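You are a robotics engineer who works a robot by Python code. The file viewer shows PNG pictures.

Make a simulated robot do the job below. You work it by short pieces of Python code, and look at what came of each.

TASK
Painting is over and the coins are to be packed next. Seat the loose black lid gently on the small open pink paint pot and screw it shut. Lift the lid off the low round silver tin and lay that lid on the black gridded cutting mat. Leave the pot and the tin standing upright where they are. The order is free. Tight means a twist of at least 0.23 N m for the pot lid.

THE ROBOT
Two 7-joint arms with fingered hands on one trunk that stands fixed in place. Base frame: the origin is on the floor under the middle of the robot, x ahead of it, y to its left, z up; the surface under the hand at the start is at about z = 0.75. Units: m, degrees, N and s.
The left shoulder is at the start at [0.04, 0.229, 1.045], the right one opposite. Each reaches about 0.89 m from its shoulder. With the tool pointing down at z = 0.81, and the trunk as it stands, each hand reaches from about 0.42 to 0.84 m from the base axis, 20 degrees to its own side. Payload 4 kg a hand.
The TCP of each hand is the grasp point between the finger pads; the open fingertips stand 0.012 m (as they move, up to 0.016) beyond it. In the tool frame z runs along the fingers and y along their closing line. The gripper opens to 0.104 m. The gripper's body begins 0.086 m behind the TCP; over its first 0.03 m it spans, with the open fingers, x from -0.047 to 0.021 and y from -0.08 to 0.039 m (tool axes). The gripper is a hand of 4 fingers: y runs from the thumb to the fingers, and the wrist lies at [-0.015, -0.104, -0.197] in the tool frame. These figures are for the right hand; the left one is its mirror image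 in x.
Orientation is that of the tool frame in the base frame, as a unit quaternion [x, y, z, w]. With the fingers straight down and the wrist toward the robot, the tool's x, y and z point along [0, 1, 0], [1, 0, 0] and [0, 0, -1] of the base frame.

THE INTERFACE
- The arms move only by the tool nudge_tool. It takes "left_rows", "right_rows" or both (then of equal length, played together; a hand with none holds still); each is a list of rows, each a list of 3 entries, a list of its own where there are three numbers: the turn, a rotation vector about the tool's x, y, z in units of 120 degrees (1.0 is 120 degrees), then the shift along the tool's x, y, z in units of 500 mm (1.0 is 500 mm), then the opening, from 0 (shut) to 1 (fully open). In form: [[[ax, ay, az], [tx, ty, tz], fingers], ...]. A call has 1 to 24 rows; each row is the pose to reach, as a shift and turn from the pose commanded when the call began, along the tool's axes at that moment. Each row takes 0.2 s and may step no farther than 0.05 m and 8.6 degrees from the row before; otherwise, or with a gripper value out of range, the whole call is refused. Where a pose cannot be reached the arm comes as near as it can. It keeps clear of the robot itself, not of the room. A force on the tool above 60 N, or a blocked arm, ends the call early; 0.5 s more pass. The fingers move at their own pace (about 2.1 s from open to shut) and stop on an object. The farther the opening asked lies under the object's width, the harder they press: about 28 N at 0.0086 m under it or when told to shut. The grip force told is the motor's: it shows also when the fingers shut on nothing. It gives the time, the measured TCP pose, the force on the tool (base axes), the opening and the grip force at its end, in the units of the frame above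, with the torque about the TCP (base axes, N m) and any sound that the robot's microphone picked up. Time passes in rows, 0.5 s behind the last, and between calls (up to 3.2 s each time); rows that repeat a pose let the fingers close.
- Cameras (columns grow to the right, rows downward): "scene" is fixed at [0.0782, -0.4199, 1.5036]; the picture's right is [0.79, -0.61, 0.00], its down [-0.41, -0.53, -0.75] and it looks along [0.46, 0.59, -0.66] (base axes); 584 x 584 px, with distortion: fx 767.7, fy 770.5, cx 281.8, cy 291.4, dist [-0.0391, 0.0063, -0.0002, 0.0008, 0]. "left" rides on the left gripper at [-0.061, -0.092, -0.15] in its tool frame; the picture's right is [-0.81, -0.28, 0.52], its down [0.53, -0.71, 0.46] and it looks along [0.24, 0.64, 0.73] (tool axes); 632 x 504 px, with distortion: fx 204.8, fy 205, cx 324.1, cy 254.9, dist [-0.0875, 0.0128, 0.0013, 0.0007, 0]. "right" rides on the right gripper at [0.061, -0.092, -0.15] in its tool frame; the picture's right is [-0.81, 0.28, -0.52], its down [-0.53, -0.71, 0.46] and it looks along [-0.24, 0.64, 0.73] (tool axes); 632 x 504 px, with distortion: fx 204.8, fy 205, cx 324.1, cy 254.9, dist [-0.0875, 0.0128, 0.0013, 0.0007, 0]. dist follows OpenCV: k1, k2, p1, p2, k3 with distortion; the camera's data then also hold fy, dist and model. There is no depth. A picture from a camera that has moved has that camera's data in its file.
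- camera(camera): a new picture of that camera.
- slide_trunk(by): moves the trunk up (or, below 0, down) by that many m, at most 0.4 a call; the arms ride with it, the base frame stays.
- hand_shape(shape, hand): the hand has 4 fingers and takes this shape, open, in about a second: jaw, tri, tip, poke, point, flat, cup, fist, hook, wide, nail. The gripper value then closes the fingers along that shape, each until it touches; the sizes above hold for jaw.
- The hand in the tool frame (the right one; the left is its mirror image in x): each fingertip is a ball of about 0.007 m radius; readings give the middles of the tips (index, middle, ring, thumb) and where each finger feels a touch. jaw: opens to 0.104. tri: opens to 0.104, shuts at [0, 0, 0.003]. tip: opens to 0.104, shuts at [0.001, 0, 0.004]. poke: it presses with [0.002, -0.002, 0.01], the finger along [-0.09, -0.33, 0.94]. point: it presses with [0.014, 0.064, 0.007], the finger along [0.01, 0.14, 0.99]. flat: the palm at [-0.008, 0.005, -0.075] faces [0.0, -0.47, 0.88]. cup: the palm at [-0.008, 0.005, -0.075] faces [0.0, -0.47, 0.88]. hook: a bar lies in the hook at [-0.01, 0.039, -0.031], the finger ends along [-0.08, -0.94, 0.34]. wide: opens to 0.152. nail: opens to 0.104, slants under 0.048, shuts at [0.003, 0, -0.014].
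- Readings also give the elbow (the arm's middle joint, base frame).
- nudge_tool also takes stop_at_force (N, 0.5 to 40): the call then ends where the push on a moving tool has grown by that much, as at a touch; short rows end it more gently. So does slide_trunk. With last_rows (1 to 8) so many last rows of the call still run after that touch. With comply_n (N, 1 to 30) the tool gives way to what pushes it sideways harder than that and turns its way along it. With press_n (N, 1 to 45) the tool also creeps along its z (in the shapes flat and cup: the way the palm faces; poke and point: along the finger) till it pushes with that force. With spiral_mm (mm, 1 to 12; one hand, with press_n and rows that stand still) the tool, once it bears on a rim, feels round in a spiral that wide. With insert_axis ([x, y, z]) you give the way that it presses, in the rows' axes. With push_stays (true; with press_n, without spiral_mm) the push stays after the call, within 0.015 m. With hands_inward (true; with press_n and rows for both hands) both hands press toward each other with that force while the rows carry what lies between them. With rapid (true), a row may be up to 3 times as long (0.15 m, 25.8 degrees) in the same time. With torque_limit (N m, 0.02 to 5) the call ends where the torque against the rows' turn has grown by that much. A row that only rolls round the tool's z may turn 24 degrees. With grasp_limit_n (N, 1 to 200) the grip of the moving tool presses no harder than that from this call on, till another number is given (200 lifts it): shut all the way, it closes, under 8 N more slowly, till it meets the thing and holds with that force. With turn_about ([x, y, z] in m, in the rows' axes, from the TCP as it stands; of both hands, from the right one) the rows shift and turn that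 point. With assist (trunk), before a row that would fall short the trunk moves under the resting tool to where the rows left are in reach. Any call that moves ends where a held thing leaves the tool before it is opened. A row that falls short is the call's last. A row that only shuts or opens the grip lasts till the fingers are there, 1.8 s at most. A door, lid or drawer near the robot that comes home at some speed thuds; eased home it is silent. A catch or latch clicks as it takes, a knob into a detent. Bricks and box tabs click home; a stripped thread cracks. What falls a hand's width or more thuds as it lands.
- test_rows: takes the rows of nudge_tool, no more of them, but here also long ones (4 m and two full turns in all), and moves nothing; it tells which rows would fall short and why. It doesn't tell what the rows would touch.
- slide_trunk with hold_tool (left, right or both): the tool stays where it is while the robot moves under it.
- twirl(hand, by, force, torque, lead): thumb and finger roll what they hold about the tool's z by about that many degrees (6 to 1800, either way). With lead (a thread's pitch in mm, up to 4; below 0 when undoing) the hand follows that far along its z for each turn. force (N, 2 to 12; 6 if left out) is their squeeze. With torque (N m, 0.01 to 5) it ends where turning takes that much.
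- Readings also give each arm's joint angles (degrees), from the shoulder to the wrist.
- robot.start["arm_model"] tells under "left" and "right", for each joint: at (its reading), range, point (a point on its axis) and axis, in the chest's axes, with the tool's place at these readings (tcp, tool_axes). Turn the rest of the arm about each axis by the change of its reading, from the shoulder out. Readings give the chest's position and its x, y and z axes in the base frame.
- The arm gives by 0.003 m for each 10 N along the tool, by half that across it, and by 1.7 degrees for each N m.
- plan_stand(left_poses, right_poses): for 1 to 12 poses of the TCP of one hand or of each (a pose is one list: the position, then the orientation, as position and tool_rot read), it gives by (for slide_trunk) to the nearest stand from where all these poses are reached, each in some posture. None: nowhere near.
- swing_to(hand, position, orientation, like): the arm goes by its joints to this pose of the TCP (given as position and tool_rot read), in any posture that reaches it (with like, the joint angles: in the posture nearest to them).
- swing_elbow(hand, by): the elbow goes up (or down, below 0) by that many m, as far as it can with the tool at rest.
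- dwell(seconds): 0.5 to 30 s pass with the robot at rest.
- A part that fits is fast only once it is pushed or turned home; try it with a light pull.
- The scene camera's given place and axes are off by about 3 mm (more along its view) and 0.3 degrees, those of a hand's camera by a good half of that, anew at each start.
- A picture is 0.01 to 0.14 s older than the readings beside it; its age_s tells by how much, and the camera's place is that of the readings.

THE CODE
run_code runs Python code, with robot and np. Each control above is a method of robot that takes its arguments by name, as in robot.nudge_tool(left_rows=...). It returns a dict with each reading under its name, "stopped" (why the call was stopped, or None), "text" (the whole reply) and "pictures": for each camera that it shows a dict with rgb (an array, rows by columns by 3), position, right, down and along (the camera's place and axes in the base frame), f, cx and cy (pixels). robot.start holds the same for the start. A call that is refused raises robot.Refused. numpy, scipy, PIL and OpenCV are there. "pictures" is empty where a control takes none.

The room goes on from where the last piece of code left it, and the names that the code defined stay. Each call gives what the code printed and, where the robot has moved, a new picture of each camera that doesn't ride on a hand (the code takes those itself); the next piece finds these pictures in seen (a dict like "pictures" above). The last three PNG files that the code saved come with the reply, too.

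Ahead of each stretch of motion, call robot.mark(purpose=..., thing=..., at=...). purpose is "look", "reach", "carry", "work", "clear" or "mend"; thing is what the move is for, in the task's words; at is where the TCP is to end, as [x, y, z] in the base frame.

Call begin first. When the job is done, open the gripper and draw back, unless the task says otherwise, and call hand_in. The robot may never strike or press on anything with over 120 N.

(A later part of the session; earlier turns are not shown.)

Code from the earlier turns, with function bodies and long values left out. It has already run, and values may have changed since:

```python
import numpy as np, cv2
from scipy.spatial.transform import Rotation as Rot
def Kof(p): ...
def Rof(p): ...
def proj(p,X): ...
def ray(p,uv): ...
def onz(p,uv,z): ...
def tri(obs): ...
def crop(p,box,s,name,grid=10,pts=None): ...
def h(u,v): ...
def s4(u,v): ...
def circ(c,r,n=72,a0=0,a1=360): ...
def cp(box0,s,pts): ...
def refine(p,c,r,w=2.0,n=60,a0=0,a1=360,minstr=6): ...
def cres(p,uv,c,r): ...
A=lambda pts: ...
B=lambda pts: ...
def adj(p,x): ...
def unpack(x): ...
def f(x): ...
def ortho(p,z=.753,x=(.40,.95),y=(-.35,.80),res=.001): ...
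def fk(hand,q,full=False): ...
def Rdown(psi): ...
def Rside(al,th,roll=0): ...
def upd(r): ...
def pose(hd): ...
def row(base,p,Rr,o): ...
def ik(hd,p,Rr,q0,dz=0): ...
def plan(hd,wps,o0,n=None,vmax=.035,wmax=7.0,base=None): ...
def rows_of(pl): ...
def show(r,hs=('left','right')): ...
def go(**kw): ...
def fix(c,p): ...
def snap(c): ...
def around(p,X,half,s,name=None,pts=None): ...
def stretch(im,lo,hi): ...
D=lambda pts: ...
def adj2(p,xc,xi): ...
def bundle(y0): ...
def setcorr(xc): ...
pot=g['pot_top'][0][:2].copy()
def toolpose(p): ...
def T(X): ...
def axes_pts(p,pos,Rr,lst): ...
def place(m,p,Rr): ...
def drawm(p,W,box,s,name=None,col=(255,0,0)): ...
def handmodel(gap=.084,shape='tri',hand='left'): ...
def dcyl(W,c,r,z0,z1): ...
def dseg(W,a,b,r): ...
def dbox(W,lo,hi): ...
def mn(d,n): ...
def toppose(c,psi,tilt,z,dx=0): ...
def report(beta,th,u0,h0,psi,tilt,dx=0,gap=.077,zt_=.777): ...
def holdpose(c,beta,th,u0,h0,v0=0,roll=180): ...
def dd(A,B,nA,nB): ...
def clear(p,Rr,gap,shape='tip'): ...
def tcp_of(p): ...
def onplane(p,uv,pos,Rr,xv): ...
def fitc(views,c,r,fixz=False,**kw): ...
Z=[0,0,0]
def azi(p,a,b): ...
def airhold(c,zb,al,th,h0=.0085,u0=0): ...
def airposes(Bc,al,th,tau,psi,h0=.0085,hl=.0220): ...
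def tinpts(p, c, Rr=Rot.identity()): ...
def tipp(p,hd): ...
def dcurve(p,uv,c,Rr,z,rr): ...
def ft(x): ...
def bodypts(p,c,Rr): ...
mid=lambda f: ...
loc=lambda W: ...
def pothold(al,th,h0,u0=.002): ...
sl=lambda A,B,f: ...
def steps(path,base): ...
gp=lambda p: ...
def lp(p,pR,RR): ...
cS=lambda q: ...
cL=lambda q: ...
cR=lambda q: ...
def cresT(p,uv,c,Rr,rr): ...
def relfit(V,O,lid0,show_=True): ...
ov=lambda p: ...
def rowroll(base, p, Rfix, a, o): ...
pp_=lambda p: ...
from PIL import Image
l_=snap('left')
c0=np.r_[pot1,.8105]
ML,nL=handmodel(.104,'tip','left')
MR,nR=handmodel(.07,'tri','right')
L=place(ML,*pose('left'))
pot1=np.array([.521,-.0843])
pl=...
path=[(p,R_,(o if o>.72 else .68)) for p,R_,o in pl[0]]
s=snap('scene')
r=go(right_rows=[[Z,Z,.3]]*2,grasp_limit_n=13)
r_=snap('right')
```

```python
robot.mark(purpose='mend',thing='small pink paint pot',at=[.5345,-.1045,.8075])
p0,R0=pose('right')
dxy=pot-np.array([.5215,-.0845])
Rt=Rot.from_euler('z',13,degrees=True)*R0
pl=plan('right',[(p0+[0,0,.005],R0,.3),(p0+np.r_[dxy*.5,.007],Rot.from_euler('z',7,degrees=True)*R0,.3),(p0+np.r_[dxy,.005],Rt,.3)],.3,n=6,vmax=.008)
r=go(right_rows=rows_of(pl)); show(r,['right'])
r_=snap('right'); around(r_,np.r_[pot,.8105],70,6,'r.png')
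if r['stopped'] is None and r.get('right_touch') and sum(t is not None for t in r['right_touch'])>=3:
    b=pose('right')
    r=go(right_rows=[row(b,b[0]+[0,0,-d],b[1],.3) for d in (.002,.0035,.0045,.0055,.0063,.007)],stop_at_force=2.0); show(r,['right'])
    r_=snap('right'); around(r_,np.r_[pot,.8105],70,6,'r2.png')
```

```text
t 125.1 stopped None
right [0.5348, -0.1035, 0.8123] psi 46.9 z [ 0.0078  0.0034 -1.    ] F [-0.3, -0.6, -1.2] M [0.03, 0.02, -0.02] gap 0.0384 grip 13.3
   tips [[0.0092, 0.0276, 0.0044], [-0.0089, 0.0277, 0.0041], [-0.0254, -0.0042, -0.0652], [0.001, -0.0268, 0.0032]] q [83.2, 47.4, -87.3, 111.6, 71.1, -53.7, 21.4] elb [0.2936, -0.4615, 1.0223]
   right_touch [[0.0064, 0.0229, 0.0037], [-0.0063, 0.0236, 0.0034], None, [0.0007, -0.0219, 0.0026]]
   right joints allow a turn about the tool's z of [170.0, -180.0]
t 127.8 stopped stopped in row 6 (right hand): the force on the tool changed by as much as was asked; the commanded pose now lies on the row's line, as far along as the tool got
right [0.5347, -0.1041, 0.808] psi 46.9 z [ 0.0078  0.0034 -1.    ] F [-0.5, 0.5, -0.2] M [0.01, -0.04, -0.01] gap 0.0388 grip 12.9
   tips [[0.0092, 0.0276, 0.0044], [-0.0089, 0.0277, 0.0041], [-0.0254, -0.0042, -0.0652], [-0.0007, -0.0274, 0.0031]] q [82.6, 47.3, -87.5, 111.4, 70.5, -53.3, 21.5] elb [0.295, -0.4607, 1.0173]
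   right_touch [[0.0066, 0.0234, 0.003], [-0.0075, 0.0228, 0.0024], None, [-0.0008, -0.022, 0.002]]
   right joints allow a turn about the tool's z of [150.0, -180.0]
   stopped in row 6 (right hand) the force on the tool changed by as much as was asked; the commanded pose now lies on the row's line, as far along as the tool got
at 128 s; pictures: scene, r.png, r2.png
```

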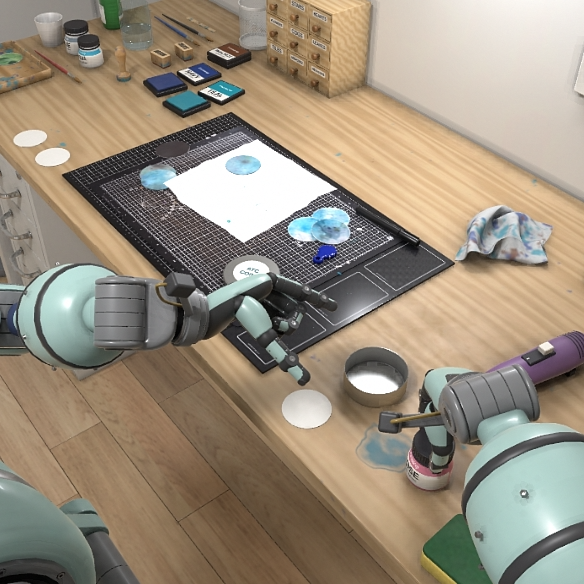

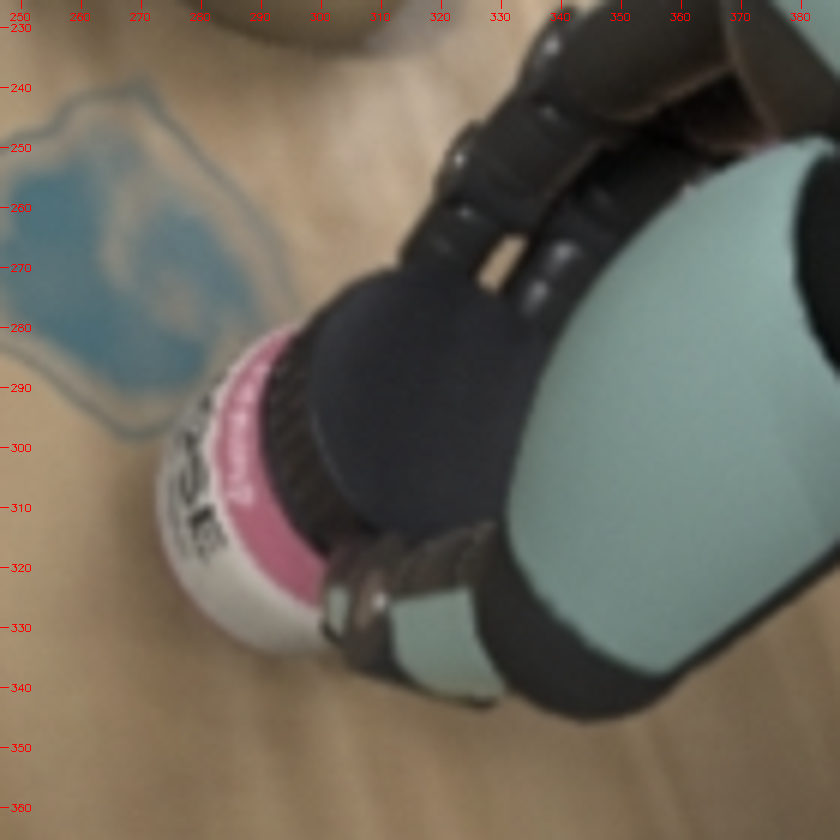

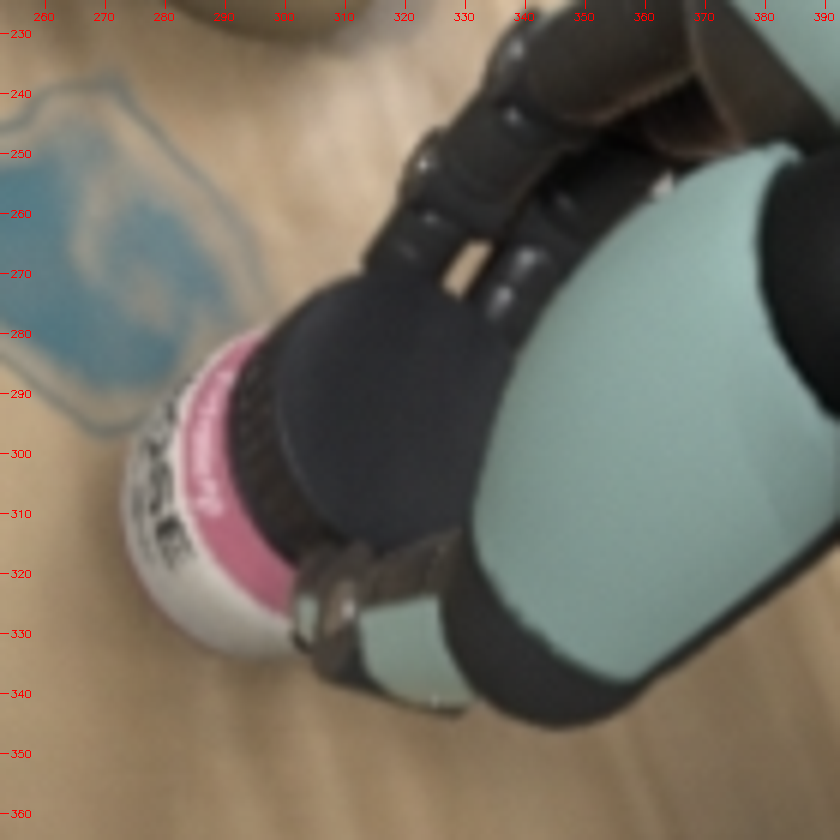

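```python
robot.mark(purpose='clear',thing='small pink paint pot',at=[.515,-.2,.93])
r=go(right_rows=[[Z,Z,.7]]*2); show(r,['right'])
free=r['right_finger_gap']>.062 and not any(t is not None for t in (r.get('right_touch') or []))
print('free',free)
if free:
    p0,R0=pose('right')
    pl=plan('right',[(p0+[0,0,.04],R0,.8),(p0+[-.004,-.02,.08],R0,.95),(np.array([.515,-.2,.93]),R0,1.)],.7)
    path=[(p,R_,o if o<.94 else 1.) for p,R_,o in pl[0]]
    r=go(right_rows=rows_of((path,pl[1]))); show(r)
s=snap('scene'); r_=snap('right'); l_=snap('left')
Image.fromarray(s['rgb']).resize((1168,1168),Image.LANCZOS).save('s.png')
c0=np.r_[pot,.8105]
print(fitc([(s,{}),(r_,{}),(l_,{})],c0,.023))
s0=fix('scene',robot.start['pictures']['scene'])
a=around(s0,np.r_[pot,.785],45,7); b=around(s,np.r_[pot,.785],45,7)
Image.fromarray(np.hstack([a,b])).save('cmp.png')
Image.fromarray(s0['rgb']).resize((1168,1168),Image.LANCZOS).save('s0.png')
```

```text
t 130.0 stopped None
right [0.5347, -0.1041, 0.808] psi 46.9 z [ 0.0078  0.0034 -1.    ] F [0.2, -0.4, 0.6] M [-0.02, 0.0, 0.03] gap 0.0731 grip 0.0
   tips [[0.0089, 0.043, 0.0034], [-0.0091, 0.0428, 0.0037], [-0.0251, -0.0063, -0.0548], [0.0005, -0.0441, 0.0031]] q [82.6, 47.3, -87.5, 111.4, 70.5, -53.3, 21.5] elb [0.295, -0.4607, 1.0173]
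   left_mean force [0.08, -0.01, -0.07]
   right_mean force [0.29, 0.0, 0.09]
   right joints allow a turn about the tool's z of [150.0, -180.0]
free True
t 131.9 stopped None
left [0.482, 0.0423, 0.8906] psi 34.6 z [ 0.498  -0.7284 -0.4706] F [0.3, 0.0, 0.2] M [-0.02, 0.0, -0.01] gap 0.0925 grip 0.1
   tips [[-0.0003, 0.0585, 0.002], [0.0094, -0.0041, -0.0468], [0.0249, -0.0069, -0.056], [0.0006, -0.0599, 0.0022]] q [33.2, 32.0, -48.3, 143.0, 0.3, -86.4, 121.3] elb [0.2222, 0.3933, 0.804]
right [0.5155, -0.1985, 0.9299] psi 46.9 z [ 0.0085  0.0052 -0.9999] F [1.1, -0.3, 0.5] M [0.01, 0.0, 0.01] gap 0.1011 grip 0.0
   tips [[0.0079, 0.0555, 0.0038], [-0.0089, 0.0601, 0.0044], [-0.0251, -0.0063, -0.0548], [0.0001, -0.06, 0.0021]] q [93.6, 61.3, -79.4, 114.0, 92.0, -64.0, 7.1] elb [0.2319, -0.52, 1.0646]
   right joints allow a turn about the tool's z of [180.0, -170.0]
(array([ 0.5363, -0.1024,  0.0231,  0.8098]), [58, 56, 56], np.float64(0.71))
at 133 s; pictures: scene, s.png, cmp.png, s0.png
```

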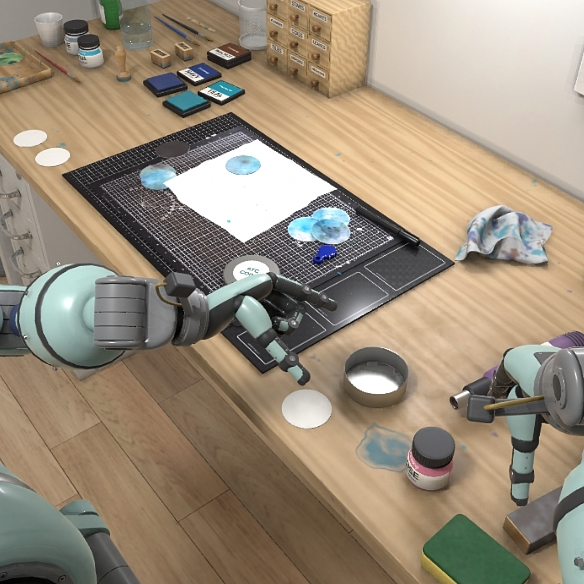

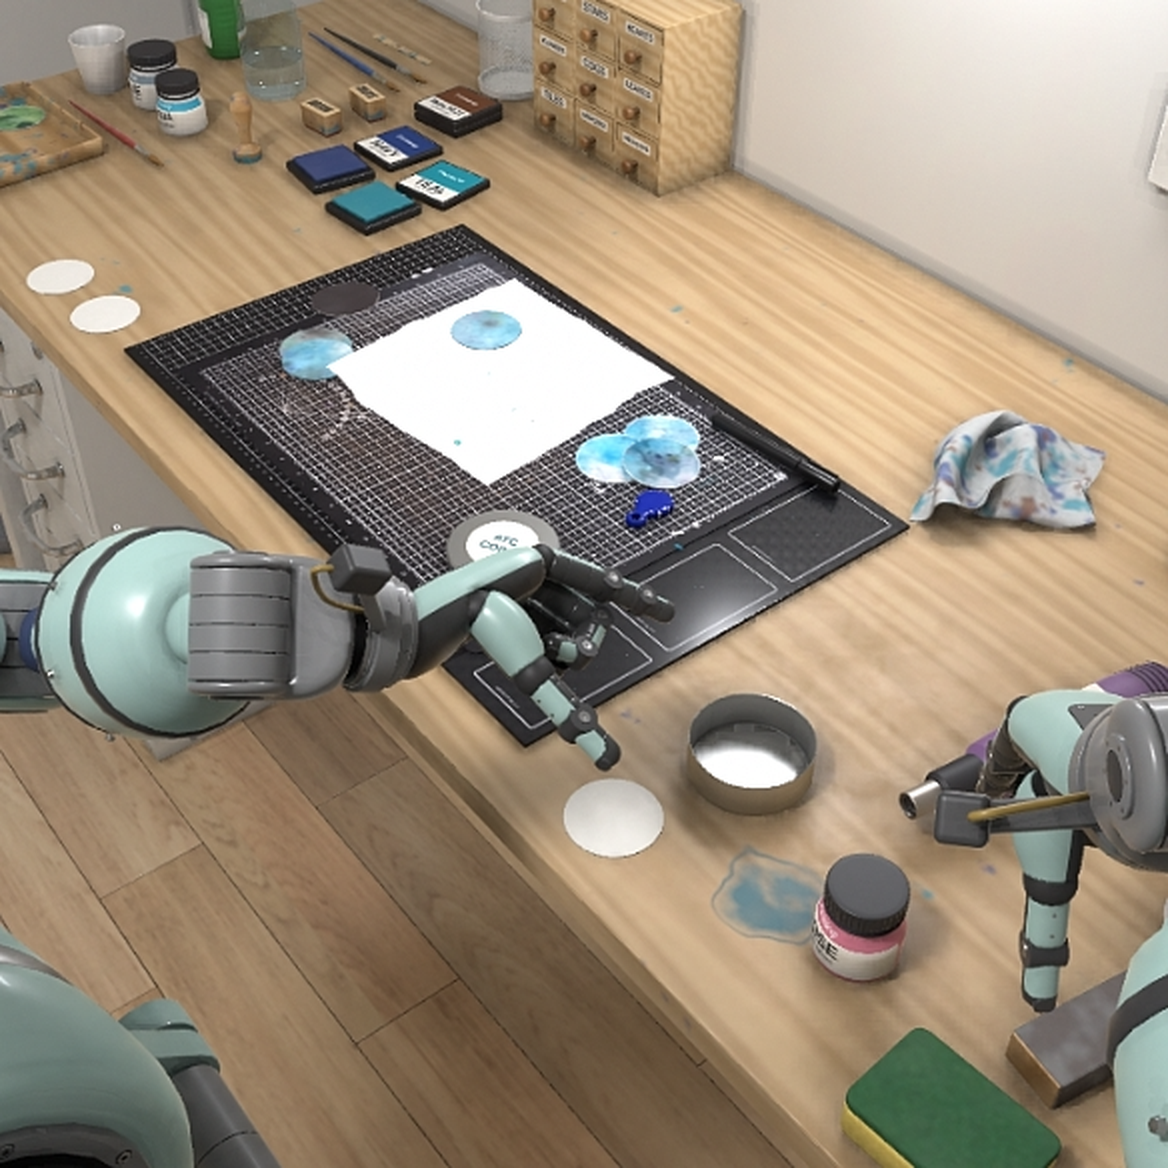

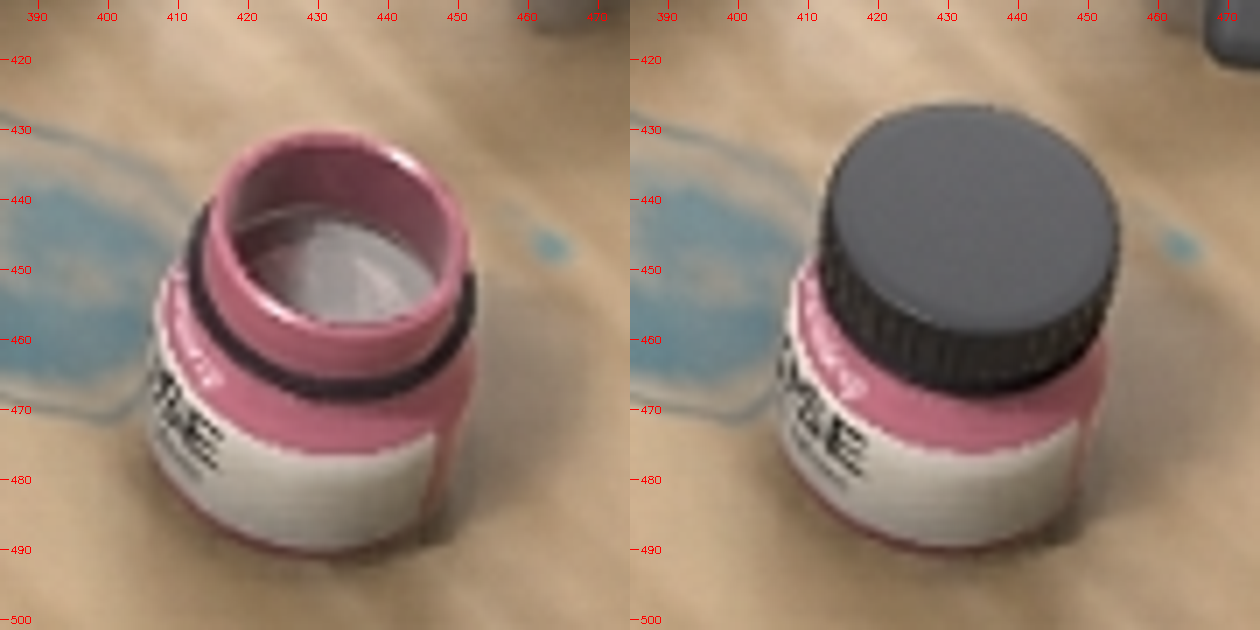

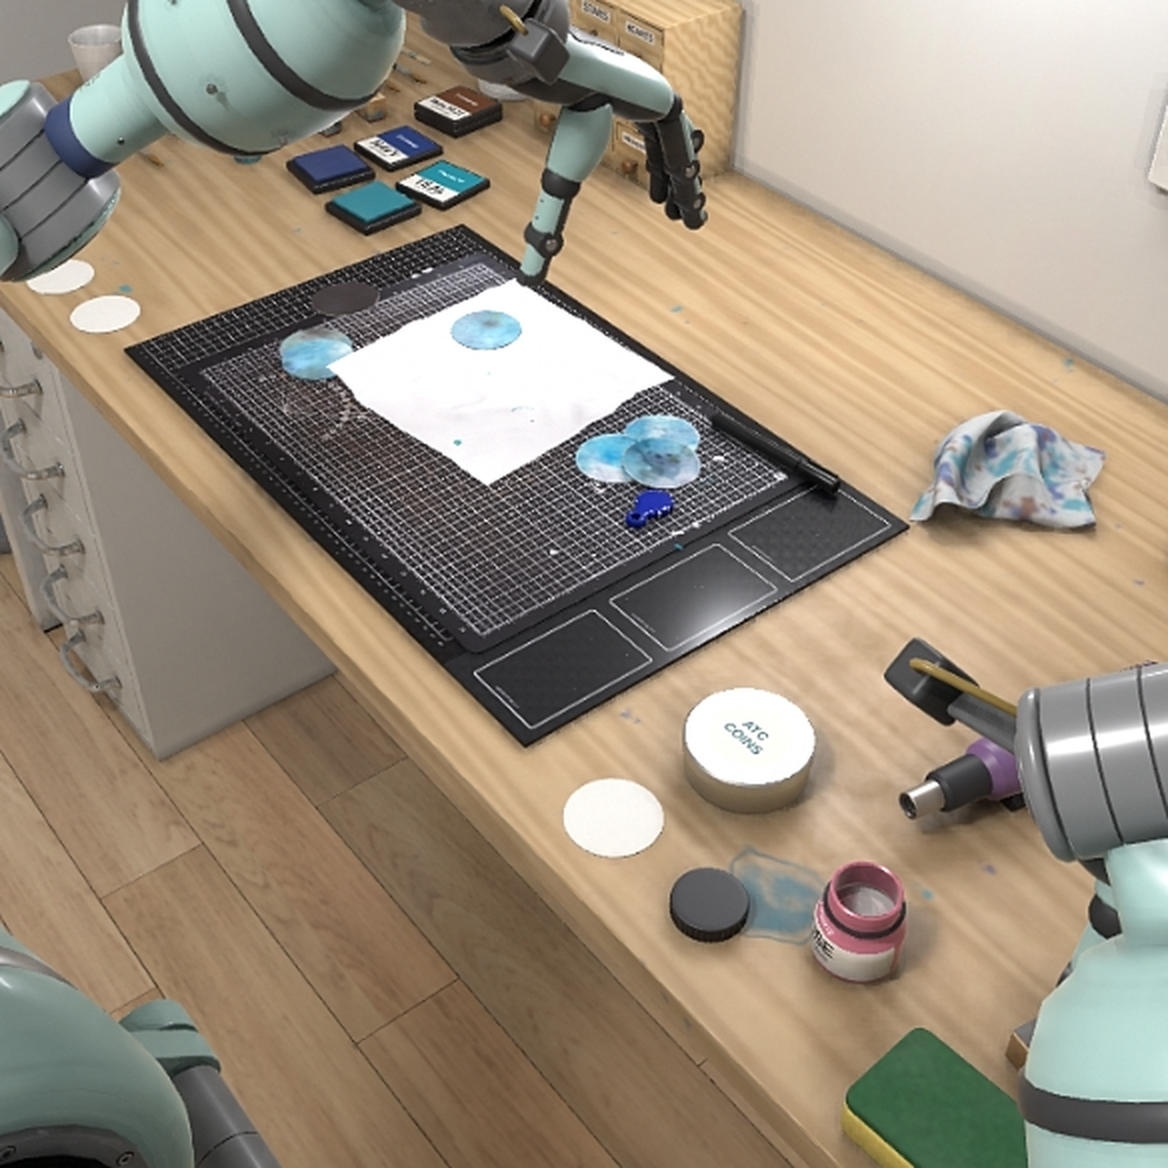

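Request:
hand_in()

```text
Handed in.
```

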